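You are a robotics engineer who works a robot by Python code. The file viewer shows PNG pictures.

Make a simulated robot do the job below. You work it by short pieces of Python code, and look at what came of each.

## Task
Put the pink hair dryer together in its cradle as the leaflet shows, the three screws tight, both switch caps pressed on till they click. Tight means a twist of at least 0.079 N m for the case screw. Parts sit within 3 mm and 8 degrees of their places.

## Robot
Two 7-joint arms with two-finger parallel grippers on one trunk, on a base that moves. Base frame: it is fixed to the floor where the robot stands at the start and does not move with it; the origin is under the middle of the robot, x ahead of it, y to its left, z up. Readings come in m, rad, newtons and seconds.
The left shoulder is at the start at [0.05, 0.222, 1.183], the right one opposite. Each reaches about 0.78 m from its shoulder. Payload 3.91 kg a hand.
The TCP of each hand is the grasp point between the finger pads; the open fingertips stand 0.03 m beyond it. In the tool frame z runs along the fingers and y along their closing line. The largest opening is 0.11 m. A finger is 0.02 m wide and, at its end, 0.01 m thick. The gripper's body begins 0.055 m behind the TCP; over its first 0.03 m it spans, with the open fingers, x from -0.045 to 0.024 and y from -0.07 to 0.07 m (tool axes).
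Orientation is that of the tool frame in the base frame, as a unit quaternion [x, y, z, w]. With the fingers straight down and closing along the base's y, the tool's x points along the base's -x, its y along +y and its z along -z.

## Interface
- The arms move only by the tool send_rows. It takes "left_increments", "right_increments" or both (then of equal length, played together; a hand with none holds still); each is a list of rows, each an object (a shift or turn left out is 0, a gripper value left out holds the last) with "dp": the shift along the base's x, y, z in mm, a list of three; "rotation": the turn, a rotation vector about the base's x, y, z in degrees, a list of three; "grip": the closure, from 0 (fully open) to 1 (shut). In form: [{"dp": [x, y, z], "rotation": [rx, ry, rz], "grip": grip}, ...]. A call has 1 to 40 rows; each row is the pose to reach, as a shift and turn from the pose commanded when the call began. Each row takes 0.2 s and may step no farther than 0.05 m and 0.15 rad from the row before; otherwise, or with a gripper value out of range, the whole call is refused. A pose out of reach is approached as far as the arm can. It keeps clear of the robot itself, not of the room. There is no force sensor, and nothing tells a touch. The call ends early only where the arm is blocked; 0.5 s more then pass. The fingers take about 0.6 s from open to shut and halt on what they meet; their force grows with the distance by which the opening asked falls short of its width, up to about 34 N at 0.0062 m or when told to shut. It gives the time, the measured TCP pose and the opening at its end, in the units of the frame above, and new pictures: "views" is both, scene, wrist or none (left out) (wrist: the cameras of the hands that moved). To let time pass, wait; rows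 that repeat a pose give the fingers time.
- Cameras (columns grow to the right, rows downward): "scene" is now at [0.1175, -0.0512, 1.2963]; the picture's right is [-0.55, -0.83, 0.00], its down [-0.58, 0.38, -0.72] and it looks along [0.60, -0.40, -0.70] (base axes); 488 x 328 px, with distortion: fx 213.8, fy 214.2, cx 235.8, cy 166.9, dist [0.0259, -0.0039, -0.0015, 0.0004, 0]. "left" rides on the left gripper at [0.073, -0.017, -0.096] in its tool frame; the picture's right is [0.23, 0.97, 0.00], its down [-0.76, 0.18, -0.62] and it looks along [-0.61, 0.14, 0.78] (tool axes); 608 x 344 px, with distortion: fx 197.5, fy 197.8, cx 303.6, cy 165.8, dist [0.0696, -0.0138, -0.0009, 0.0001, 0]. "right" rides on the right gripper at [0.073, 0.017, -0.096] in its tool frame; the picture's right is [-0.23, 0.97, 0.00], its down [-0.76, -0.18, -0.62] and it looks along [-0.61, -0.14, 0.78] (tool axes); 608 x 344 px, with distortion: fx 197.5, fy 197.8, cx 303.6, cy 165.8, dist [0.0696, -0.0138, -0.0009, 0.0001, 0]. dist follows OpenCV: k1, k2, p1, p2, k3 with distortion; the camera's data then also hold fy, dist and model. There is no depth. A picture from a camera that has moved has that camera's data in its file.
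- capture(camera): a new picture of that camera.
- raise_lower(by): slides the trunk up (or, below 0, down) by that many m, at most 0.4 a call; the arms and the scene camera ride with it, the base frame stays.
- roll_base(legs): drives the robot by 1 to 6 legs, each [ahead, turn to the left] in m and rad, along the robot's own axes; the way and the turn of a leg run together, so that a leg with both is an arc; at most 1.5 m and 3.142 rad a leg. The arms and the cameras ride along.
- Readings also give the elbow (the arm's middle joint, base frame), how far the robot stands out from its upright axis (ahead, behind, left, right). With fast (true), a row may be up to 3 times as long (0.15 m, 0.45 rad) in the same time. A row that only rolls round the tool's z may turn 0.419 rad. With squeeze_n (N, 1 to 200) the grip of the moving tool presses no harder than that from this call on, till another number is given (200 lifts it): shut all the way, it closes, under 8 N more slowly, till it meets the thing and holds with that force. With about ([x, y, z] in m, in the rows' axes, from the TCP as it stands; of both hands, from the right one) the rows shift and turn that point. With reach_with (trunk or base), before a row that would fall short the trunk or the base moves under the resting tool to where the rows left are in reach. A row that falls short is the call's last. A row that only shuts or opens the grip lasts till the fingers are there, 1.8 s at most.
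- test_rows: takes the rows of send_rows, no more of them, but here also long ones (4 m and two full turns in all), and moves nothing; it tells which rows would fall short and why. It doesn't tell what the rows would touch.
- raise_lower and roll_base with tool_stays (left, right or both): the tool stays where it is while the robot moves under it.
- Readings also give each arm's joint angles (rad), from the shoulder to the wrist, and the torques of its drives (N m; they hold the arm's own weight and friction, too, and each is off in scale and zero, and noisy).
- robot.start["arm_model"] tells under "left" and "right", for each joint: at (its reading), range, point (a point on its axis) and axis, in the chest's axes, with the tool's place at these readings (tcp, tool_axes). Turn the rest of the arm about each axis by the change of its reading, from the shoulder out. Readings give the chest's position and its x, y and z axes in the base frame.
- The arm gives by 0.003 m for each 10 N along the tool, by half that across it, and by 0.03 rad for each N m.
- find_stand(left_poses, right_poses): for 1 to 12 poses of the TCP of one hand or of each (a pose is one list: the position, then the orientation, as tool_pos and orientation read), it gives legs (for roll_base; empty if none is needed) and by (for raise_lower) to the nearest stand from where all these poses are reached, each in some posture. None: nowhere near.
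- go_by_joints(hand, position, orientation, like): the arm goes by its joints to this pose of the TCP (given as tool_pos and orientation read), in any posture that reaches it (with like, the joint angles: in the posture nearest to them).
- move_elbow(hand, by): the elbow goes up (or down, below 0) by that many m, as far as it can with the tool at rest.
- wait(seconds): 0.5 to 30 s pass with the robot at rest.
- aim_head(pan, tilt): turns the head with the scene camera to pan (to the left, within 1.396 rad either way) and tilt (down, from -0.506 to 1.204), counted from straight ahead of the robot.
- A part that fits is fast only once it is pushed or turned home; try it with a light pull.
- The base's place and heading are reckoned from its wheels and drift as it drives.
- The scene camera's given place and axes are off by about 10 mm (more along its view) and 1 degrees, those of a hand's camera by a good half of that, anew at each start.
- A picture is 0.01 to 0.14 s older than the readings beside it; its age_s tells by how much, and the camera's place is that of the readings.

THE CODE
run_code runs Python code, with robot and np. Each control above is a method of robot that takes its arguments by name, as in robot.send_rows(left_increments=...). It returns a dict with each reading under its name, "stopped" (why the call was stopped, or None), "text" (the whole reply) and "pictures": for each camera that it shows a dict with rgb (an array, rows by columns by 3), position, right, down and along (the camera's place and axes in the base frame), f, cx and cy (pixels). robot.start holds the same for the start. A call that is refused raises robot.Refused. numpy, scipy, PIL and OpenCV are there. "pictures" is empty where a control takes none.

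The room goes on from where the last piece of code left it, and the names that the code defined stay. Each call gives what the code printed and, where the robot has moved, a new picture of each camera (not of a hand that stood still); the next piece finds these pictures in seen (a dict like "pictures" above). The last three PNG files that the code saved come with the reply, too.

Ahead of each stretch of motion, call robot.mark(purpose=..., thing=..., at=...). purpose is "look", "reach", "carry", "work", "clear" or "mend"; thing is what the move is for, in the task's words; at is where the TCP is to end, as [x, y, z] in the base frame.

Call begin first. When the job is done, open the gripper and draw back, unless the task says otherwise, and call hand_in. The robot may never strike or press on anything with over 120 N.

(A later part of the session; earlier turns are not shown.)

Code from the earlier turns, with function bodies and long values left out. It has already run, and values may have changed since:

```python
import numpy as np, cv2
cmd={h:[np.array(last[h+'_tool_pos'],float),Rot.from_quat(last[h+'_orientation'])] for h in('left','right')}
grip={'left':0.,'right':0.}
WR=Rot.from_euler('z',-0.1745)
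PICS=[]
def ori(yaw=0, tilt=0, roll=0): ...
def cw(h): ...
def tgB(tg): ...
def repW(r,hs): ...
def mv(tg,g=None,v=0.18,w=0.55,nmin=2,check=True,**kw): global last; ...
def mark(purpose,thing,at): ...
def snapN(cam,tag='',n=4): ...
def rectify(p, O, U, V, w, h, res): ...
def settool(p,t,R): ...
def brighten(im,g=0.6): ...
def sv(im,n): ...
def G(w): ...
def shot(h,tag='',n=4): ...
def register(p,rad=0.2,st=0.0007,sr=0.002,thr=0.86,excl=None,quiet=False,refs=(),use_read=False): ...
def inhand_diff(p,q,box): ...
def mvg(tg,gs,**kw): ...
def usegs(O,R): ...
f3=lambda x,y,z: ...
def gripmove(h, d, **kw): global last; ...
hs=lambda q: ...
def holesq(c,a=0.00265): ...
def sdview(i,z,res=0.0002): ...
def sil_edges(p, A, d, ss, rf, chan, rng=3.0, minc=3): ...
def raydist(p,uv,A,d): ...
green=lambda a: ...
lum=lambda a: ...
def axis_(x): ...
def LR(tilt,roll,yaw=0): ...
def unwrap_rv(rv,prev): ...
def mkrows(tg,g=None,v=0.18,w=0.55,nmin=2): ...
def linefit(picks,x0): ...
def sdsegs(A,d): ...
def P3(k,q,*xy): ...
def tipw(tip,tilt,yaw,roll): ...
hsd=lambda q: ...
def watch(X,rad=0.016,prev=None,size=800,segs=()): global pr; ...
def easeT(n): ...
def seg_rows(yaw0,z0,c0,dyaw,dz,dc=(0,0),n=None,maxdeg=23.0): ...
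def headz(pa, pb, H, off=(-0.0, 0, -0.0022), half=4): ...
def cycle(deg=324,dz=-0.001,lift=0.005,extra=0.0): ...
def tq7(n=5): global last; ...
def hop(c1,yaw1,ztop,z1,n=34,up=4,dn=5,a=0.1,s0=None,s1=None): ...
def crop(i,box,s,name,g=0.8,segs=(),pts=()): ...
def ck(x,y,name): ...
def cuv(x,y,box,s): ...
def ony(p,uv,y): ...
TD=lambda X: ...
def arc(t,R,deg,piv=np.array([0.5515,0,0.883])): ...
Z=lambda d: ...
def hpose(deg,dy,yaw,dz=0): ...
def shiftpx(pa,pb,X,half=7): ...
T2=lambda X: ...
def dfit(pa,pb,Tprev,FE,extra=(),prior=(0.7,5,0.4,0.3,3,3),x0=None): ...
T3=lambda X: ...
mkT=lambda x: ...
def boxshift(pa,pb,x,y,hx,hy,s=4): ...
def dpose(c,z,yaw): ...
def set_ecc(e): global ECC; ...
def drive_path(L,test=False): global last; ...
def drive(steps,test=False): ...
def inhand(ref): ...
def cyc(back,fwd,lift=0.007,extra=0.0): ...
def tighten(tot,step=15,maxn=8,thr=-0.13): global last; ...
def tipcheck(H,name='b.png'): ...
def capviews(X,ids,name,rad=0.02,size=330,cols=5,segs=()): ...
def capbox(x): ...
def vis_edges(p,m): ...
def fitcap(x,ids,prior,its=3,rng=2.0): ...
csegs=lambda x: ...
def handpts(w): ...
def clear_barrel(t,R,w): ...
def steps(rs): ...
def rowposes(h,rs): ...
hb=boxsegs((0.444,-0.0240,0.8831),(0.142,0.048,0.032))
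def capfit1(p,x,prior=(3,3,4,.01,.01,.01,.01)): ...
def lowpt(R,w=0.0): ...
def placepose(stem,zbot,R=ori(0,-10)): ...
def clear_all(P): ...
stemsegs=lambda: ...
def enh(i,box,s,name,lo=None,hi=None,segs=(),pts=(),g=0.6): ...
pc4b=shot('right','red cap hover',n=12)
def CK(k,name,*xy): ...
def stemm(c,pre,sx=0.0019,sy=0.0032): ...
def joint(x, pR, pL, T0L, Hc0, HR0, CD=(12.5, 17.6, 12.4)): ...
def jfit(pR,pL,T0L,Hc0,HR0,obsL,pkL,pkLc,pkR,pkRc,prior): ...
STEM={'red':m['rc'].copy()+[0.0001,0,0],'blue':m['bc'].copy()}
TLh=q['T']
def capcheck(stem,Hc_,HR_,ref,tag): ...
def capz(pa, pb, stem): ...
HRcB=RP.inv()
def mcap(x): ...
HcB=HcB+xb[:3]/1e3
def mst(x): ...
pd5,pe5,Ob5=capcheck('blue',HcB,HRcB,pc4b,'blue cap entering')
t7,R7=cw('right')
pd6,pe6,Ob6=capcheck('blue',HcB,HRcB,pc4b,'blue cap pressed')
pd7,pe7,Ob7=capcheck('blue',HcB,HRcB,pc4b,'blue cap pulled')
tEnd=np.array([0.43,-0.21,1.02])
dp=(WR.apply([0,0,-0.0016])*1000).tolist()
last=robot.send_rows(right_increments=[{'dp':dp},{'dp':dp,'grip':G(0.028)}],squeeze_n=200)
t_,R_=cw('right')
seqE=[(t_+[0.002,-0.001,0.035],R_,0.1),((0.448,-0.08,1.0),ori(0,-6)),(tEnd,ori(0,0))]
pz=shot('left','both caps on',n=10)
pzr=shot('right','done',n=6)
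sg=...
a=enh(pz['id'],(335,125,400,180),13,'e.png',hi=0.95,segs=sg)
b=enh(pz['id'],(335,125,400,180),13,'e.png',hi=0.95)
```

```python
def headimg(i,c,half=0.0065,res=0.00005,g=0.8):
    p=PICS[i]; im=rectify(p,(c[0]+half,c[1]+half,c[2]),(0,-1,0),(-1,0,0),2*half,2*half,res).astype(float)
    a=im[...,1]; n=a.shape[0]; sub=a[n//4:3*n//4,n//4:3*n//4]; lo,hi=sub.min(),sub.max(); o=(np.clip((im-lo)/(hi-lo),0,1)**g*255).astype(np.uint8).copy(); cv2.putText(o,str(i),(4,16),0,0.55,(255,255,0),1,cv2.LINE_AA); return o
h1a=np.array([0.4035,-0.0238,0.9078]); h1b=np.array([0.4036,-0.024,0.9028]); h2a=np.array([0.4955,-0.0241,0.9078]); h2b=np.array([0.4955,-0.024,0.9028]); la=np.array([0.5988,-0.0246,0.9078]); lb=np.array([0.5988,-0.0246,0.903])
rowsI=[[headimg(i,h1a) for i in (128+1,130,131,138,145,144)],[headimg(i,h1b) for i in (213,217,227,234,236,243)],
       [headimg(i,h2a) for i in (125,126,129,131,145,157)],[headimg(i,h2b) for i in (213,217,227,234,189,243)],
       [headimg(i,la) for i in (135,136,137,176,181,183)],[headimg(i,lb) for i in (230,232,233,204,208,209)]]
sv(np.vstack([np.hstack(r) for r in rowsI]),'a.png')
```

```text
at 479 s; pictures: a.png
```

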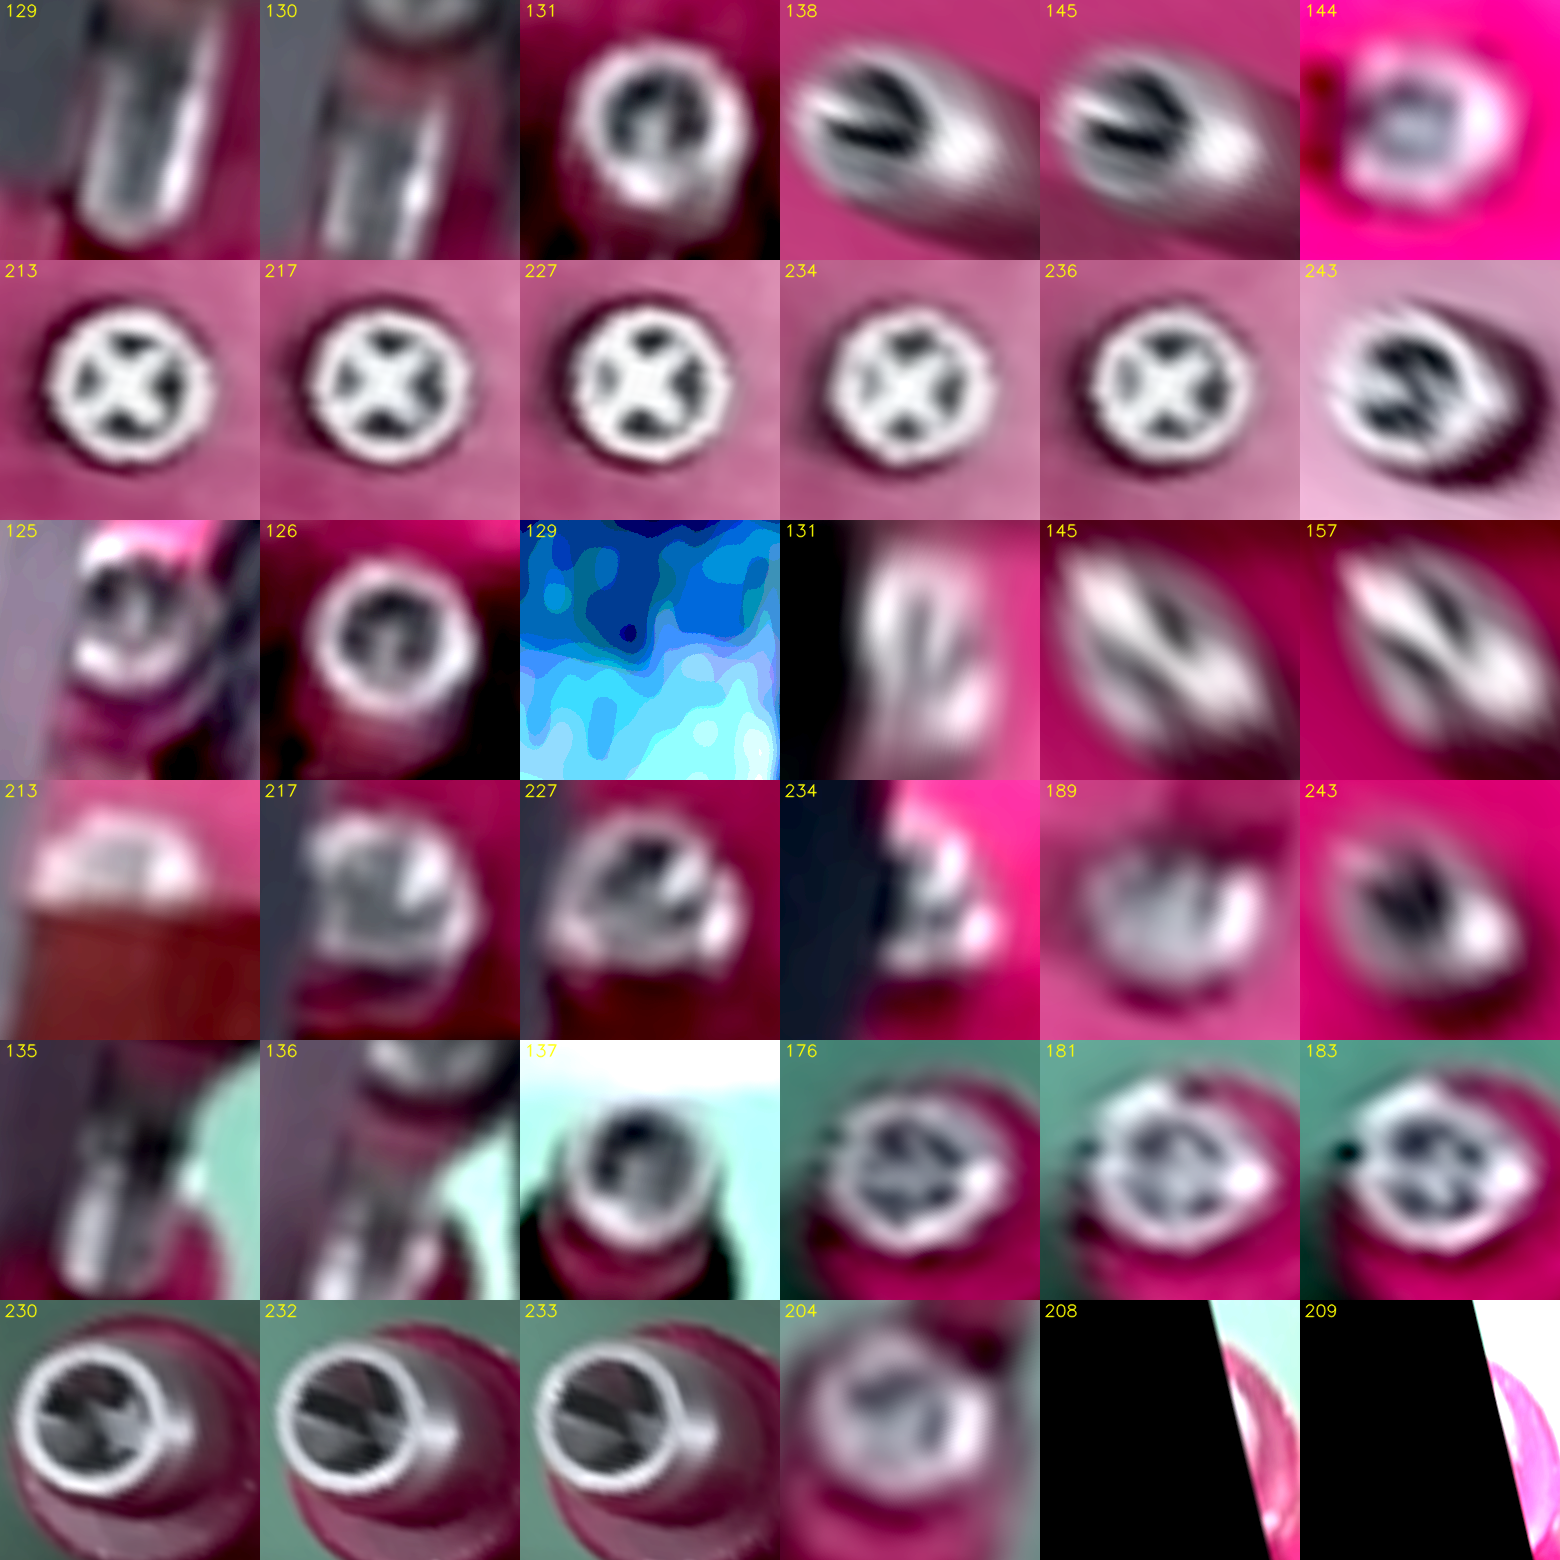

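```python
t_,R_=cw('left'); tEndL=np.array([0.45,0.20,1.02])
seqEL=[(t_+[0,0.004,0.022],R_,0.08),((0.41,0.09,0.985),ori(-50,42)),(tEndL,ori(-25,15))]
rows=mkrows(tgB({'left':seqEL}),v=0.17); print(len(rows['left_increments']),robot.test_rows(**rows)['text'])
print(np.array([clear_all(a+b.apply(handpts(60)*[1,-1,1])) for a,b in rowposes('left',rows['left_increments'])]).T)
mark('clear','hair dryer handle',tEndL)
mvg({'left':seqEL},(0.35,1.0),g={'left':0.0},v=0.17)
fs=snapN('scene','end',6); fl=shot('left','end',6); fr=shot('right','end',6); register(fl,rad=0.35); register(fr,rad=0.3)
sv(np.vstack([cv2.resize(brighten(s['rgb'],0.85)[120:310,0:400],None,fx=3.5,fy=3.5,interpolation=cv2.INTER_CUBIC) for s in (PICS[141],fs)]),'a.png')
crop(fr['id'],(390,0,608,190),5,'b.png',segs=hb)
sv(cv2.resize(brighten(fl['rgb'],0.8),None,fx=2.3,fy=2.3,interpolation=cv2.INTER_CUBIC),'c.png')
```

```text
13 every row is in reach
[[ 89.  92.  90.  96.  95.  94.  94.  94.  94.  94.  96. 100. 103.]
 [  6.  18.  28.  39.  55.  75.  92. 109. 125. 142. 160. 174. 182.]
 [ 26.  33.  50.  70.  84.  95. 106. 120. 136. 153. 171. 186. 194.]]
t 481.9 stopped None
  left [0.4491 0.2    1.0214] err mm [-0.9  0.   1.4] deg [-0.14 -0.28  0.1 ] w 0.1098 
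    q [1.4, 1.075, -1.293, 2.26, 1.41, -1.52, 0.73] tq [7.64, 1.05, 4.51, -0.09, -0.19, 0.06, 0.04]
pic 244 scene end
pic 245 left end
pic 246 right end
reg 245 n 8 53 med 0.94 0.16 T-cmd mm [-0.27 -0.35  1.31] deg [-0.13 -0.19  0.07]
reg 246 n 4 0 med 0.97 0.00 T-cmd mm [0.49 0.61 0.3 ] deg [-0.08  0.28  0.03]
at 482 s; pictures: scene, left, a.png, b.png, c.png
```

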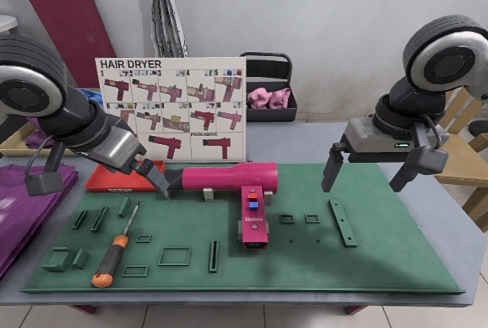

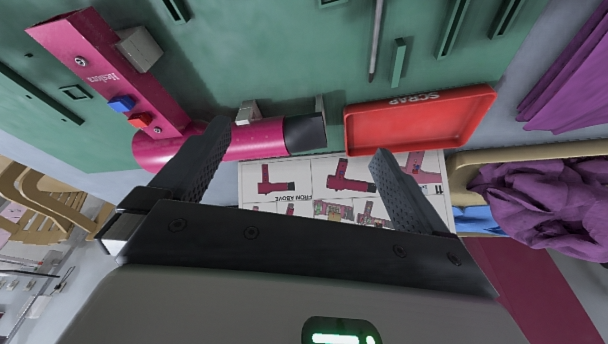

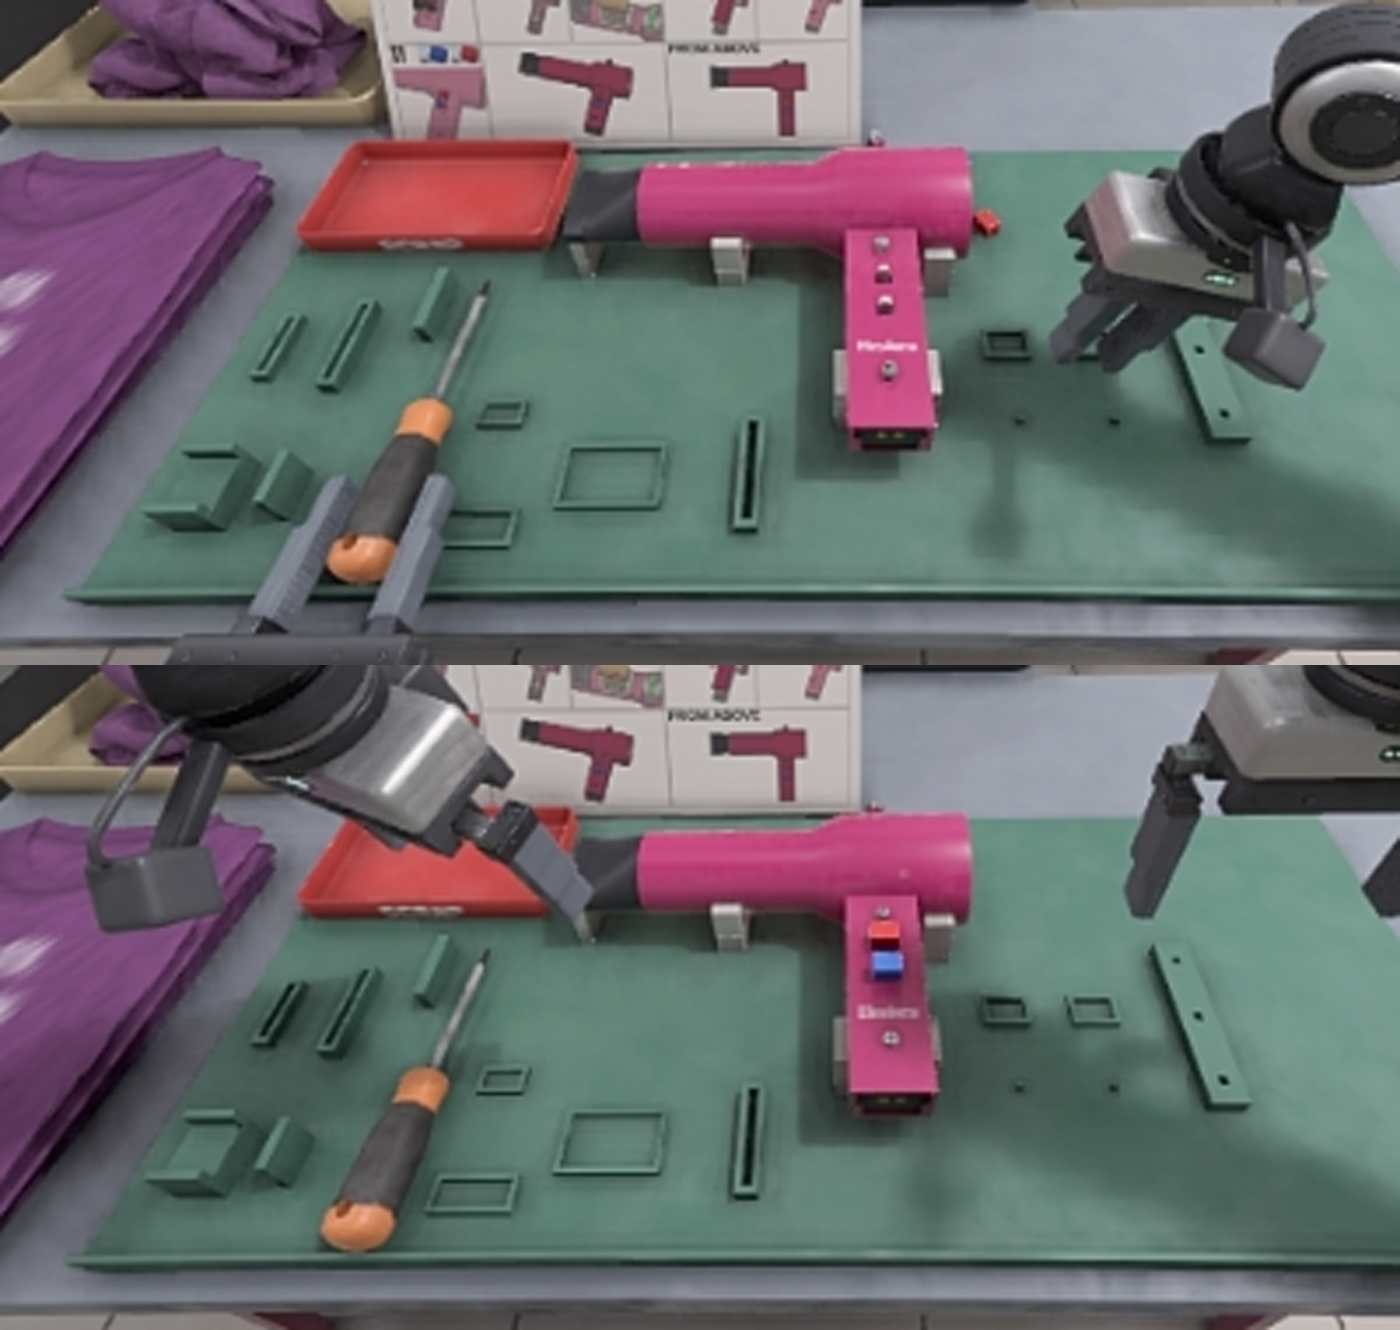

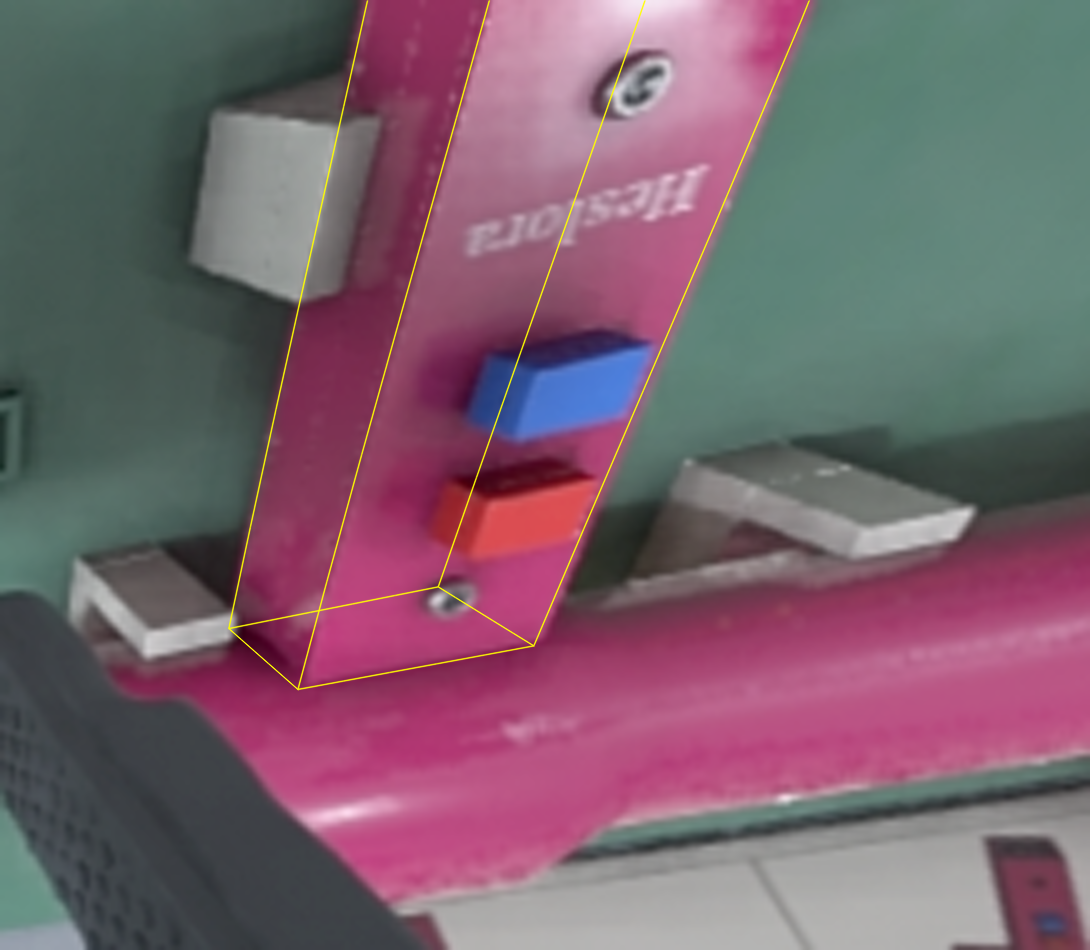

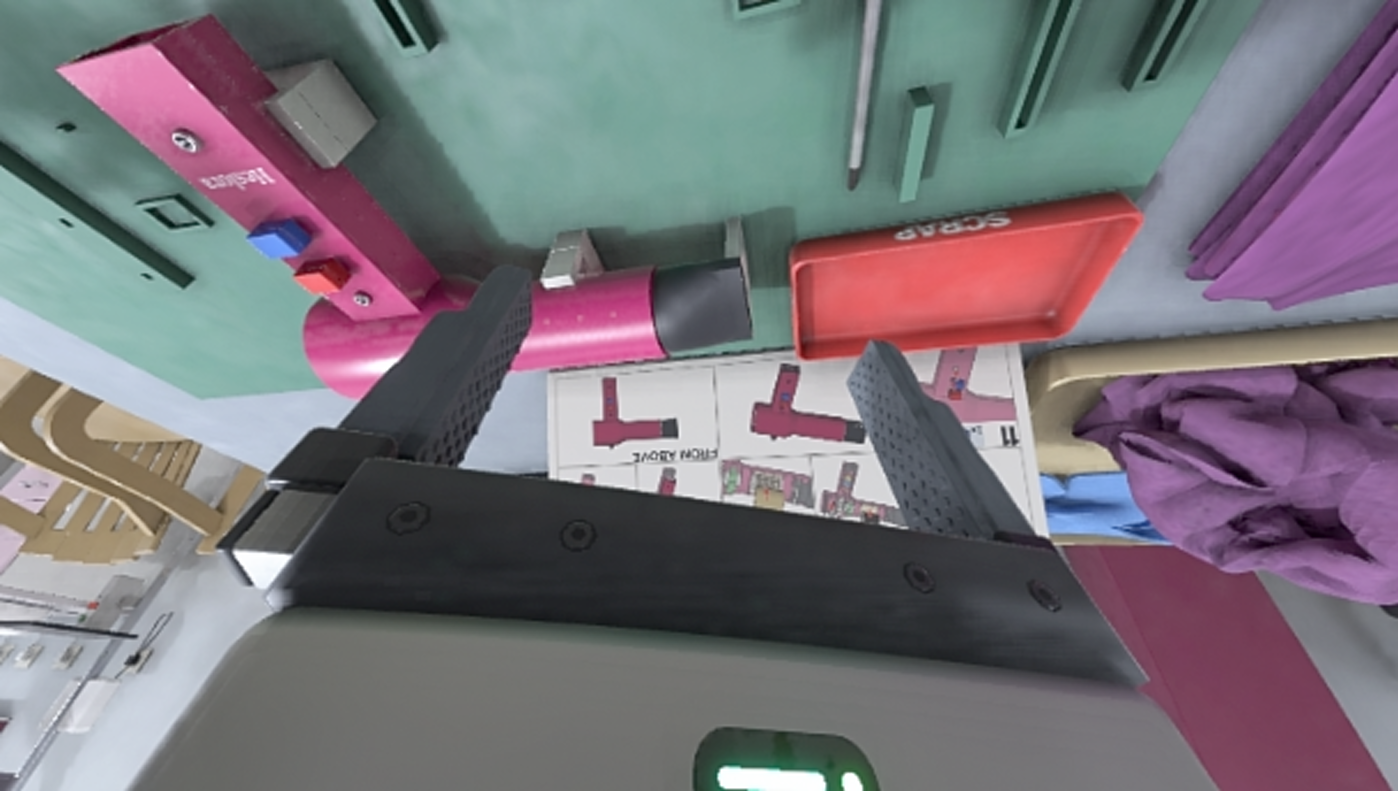

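Request:
hand_in()

```text
Handed in.
```

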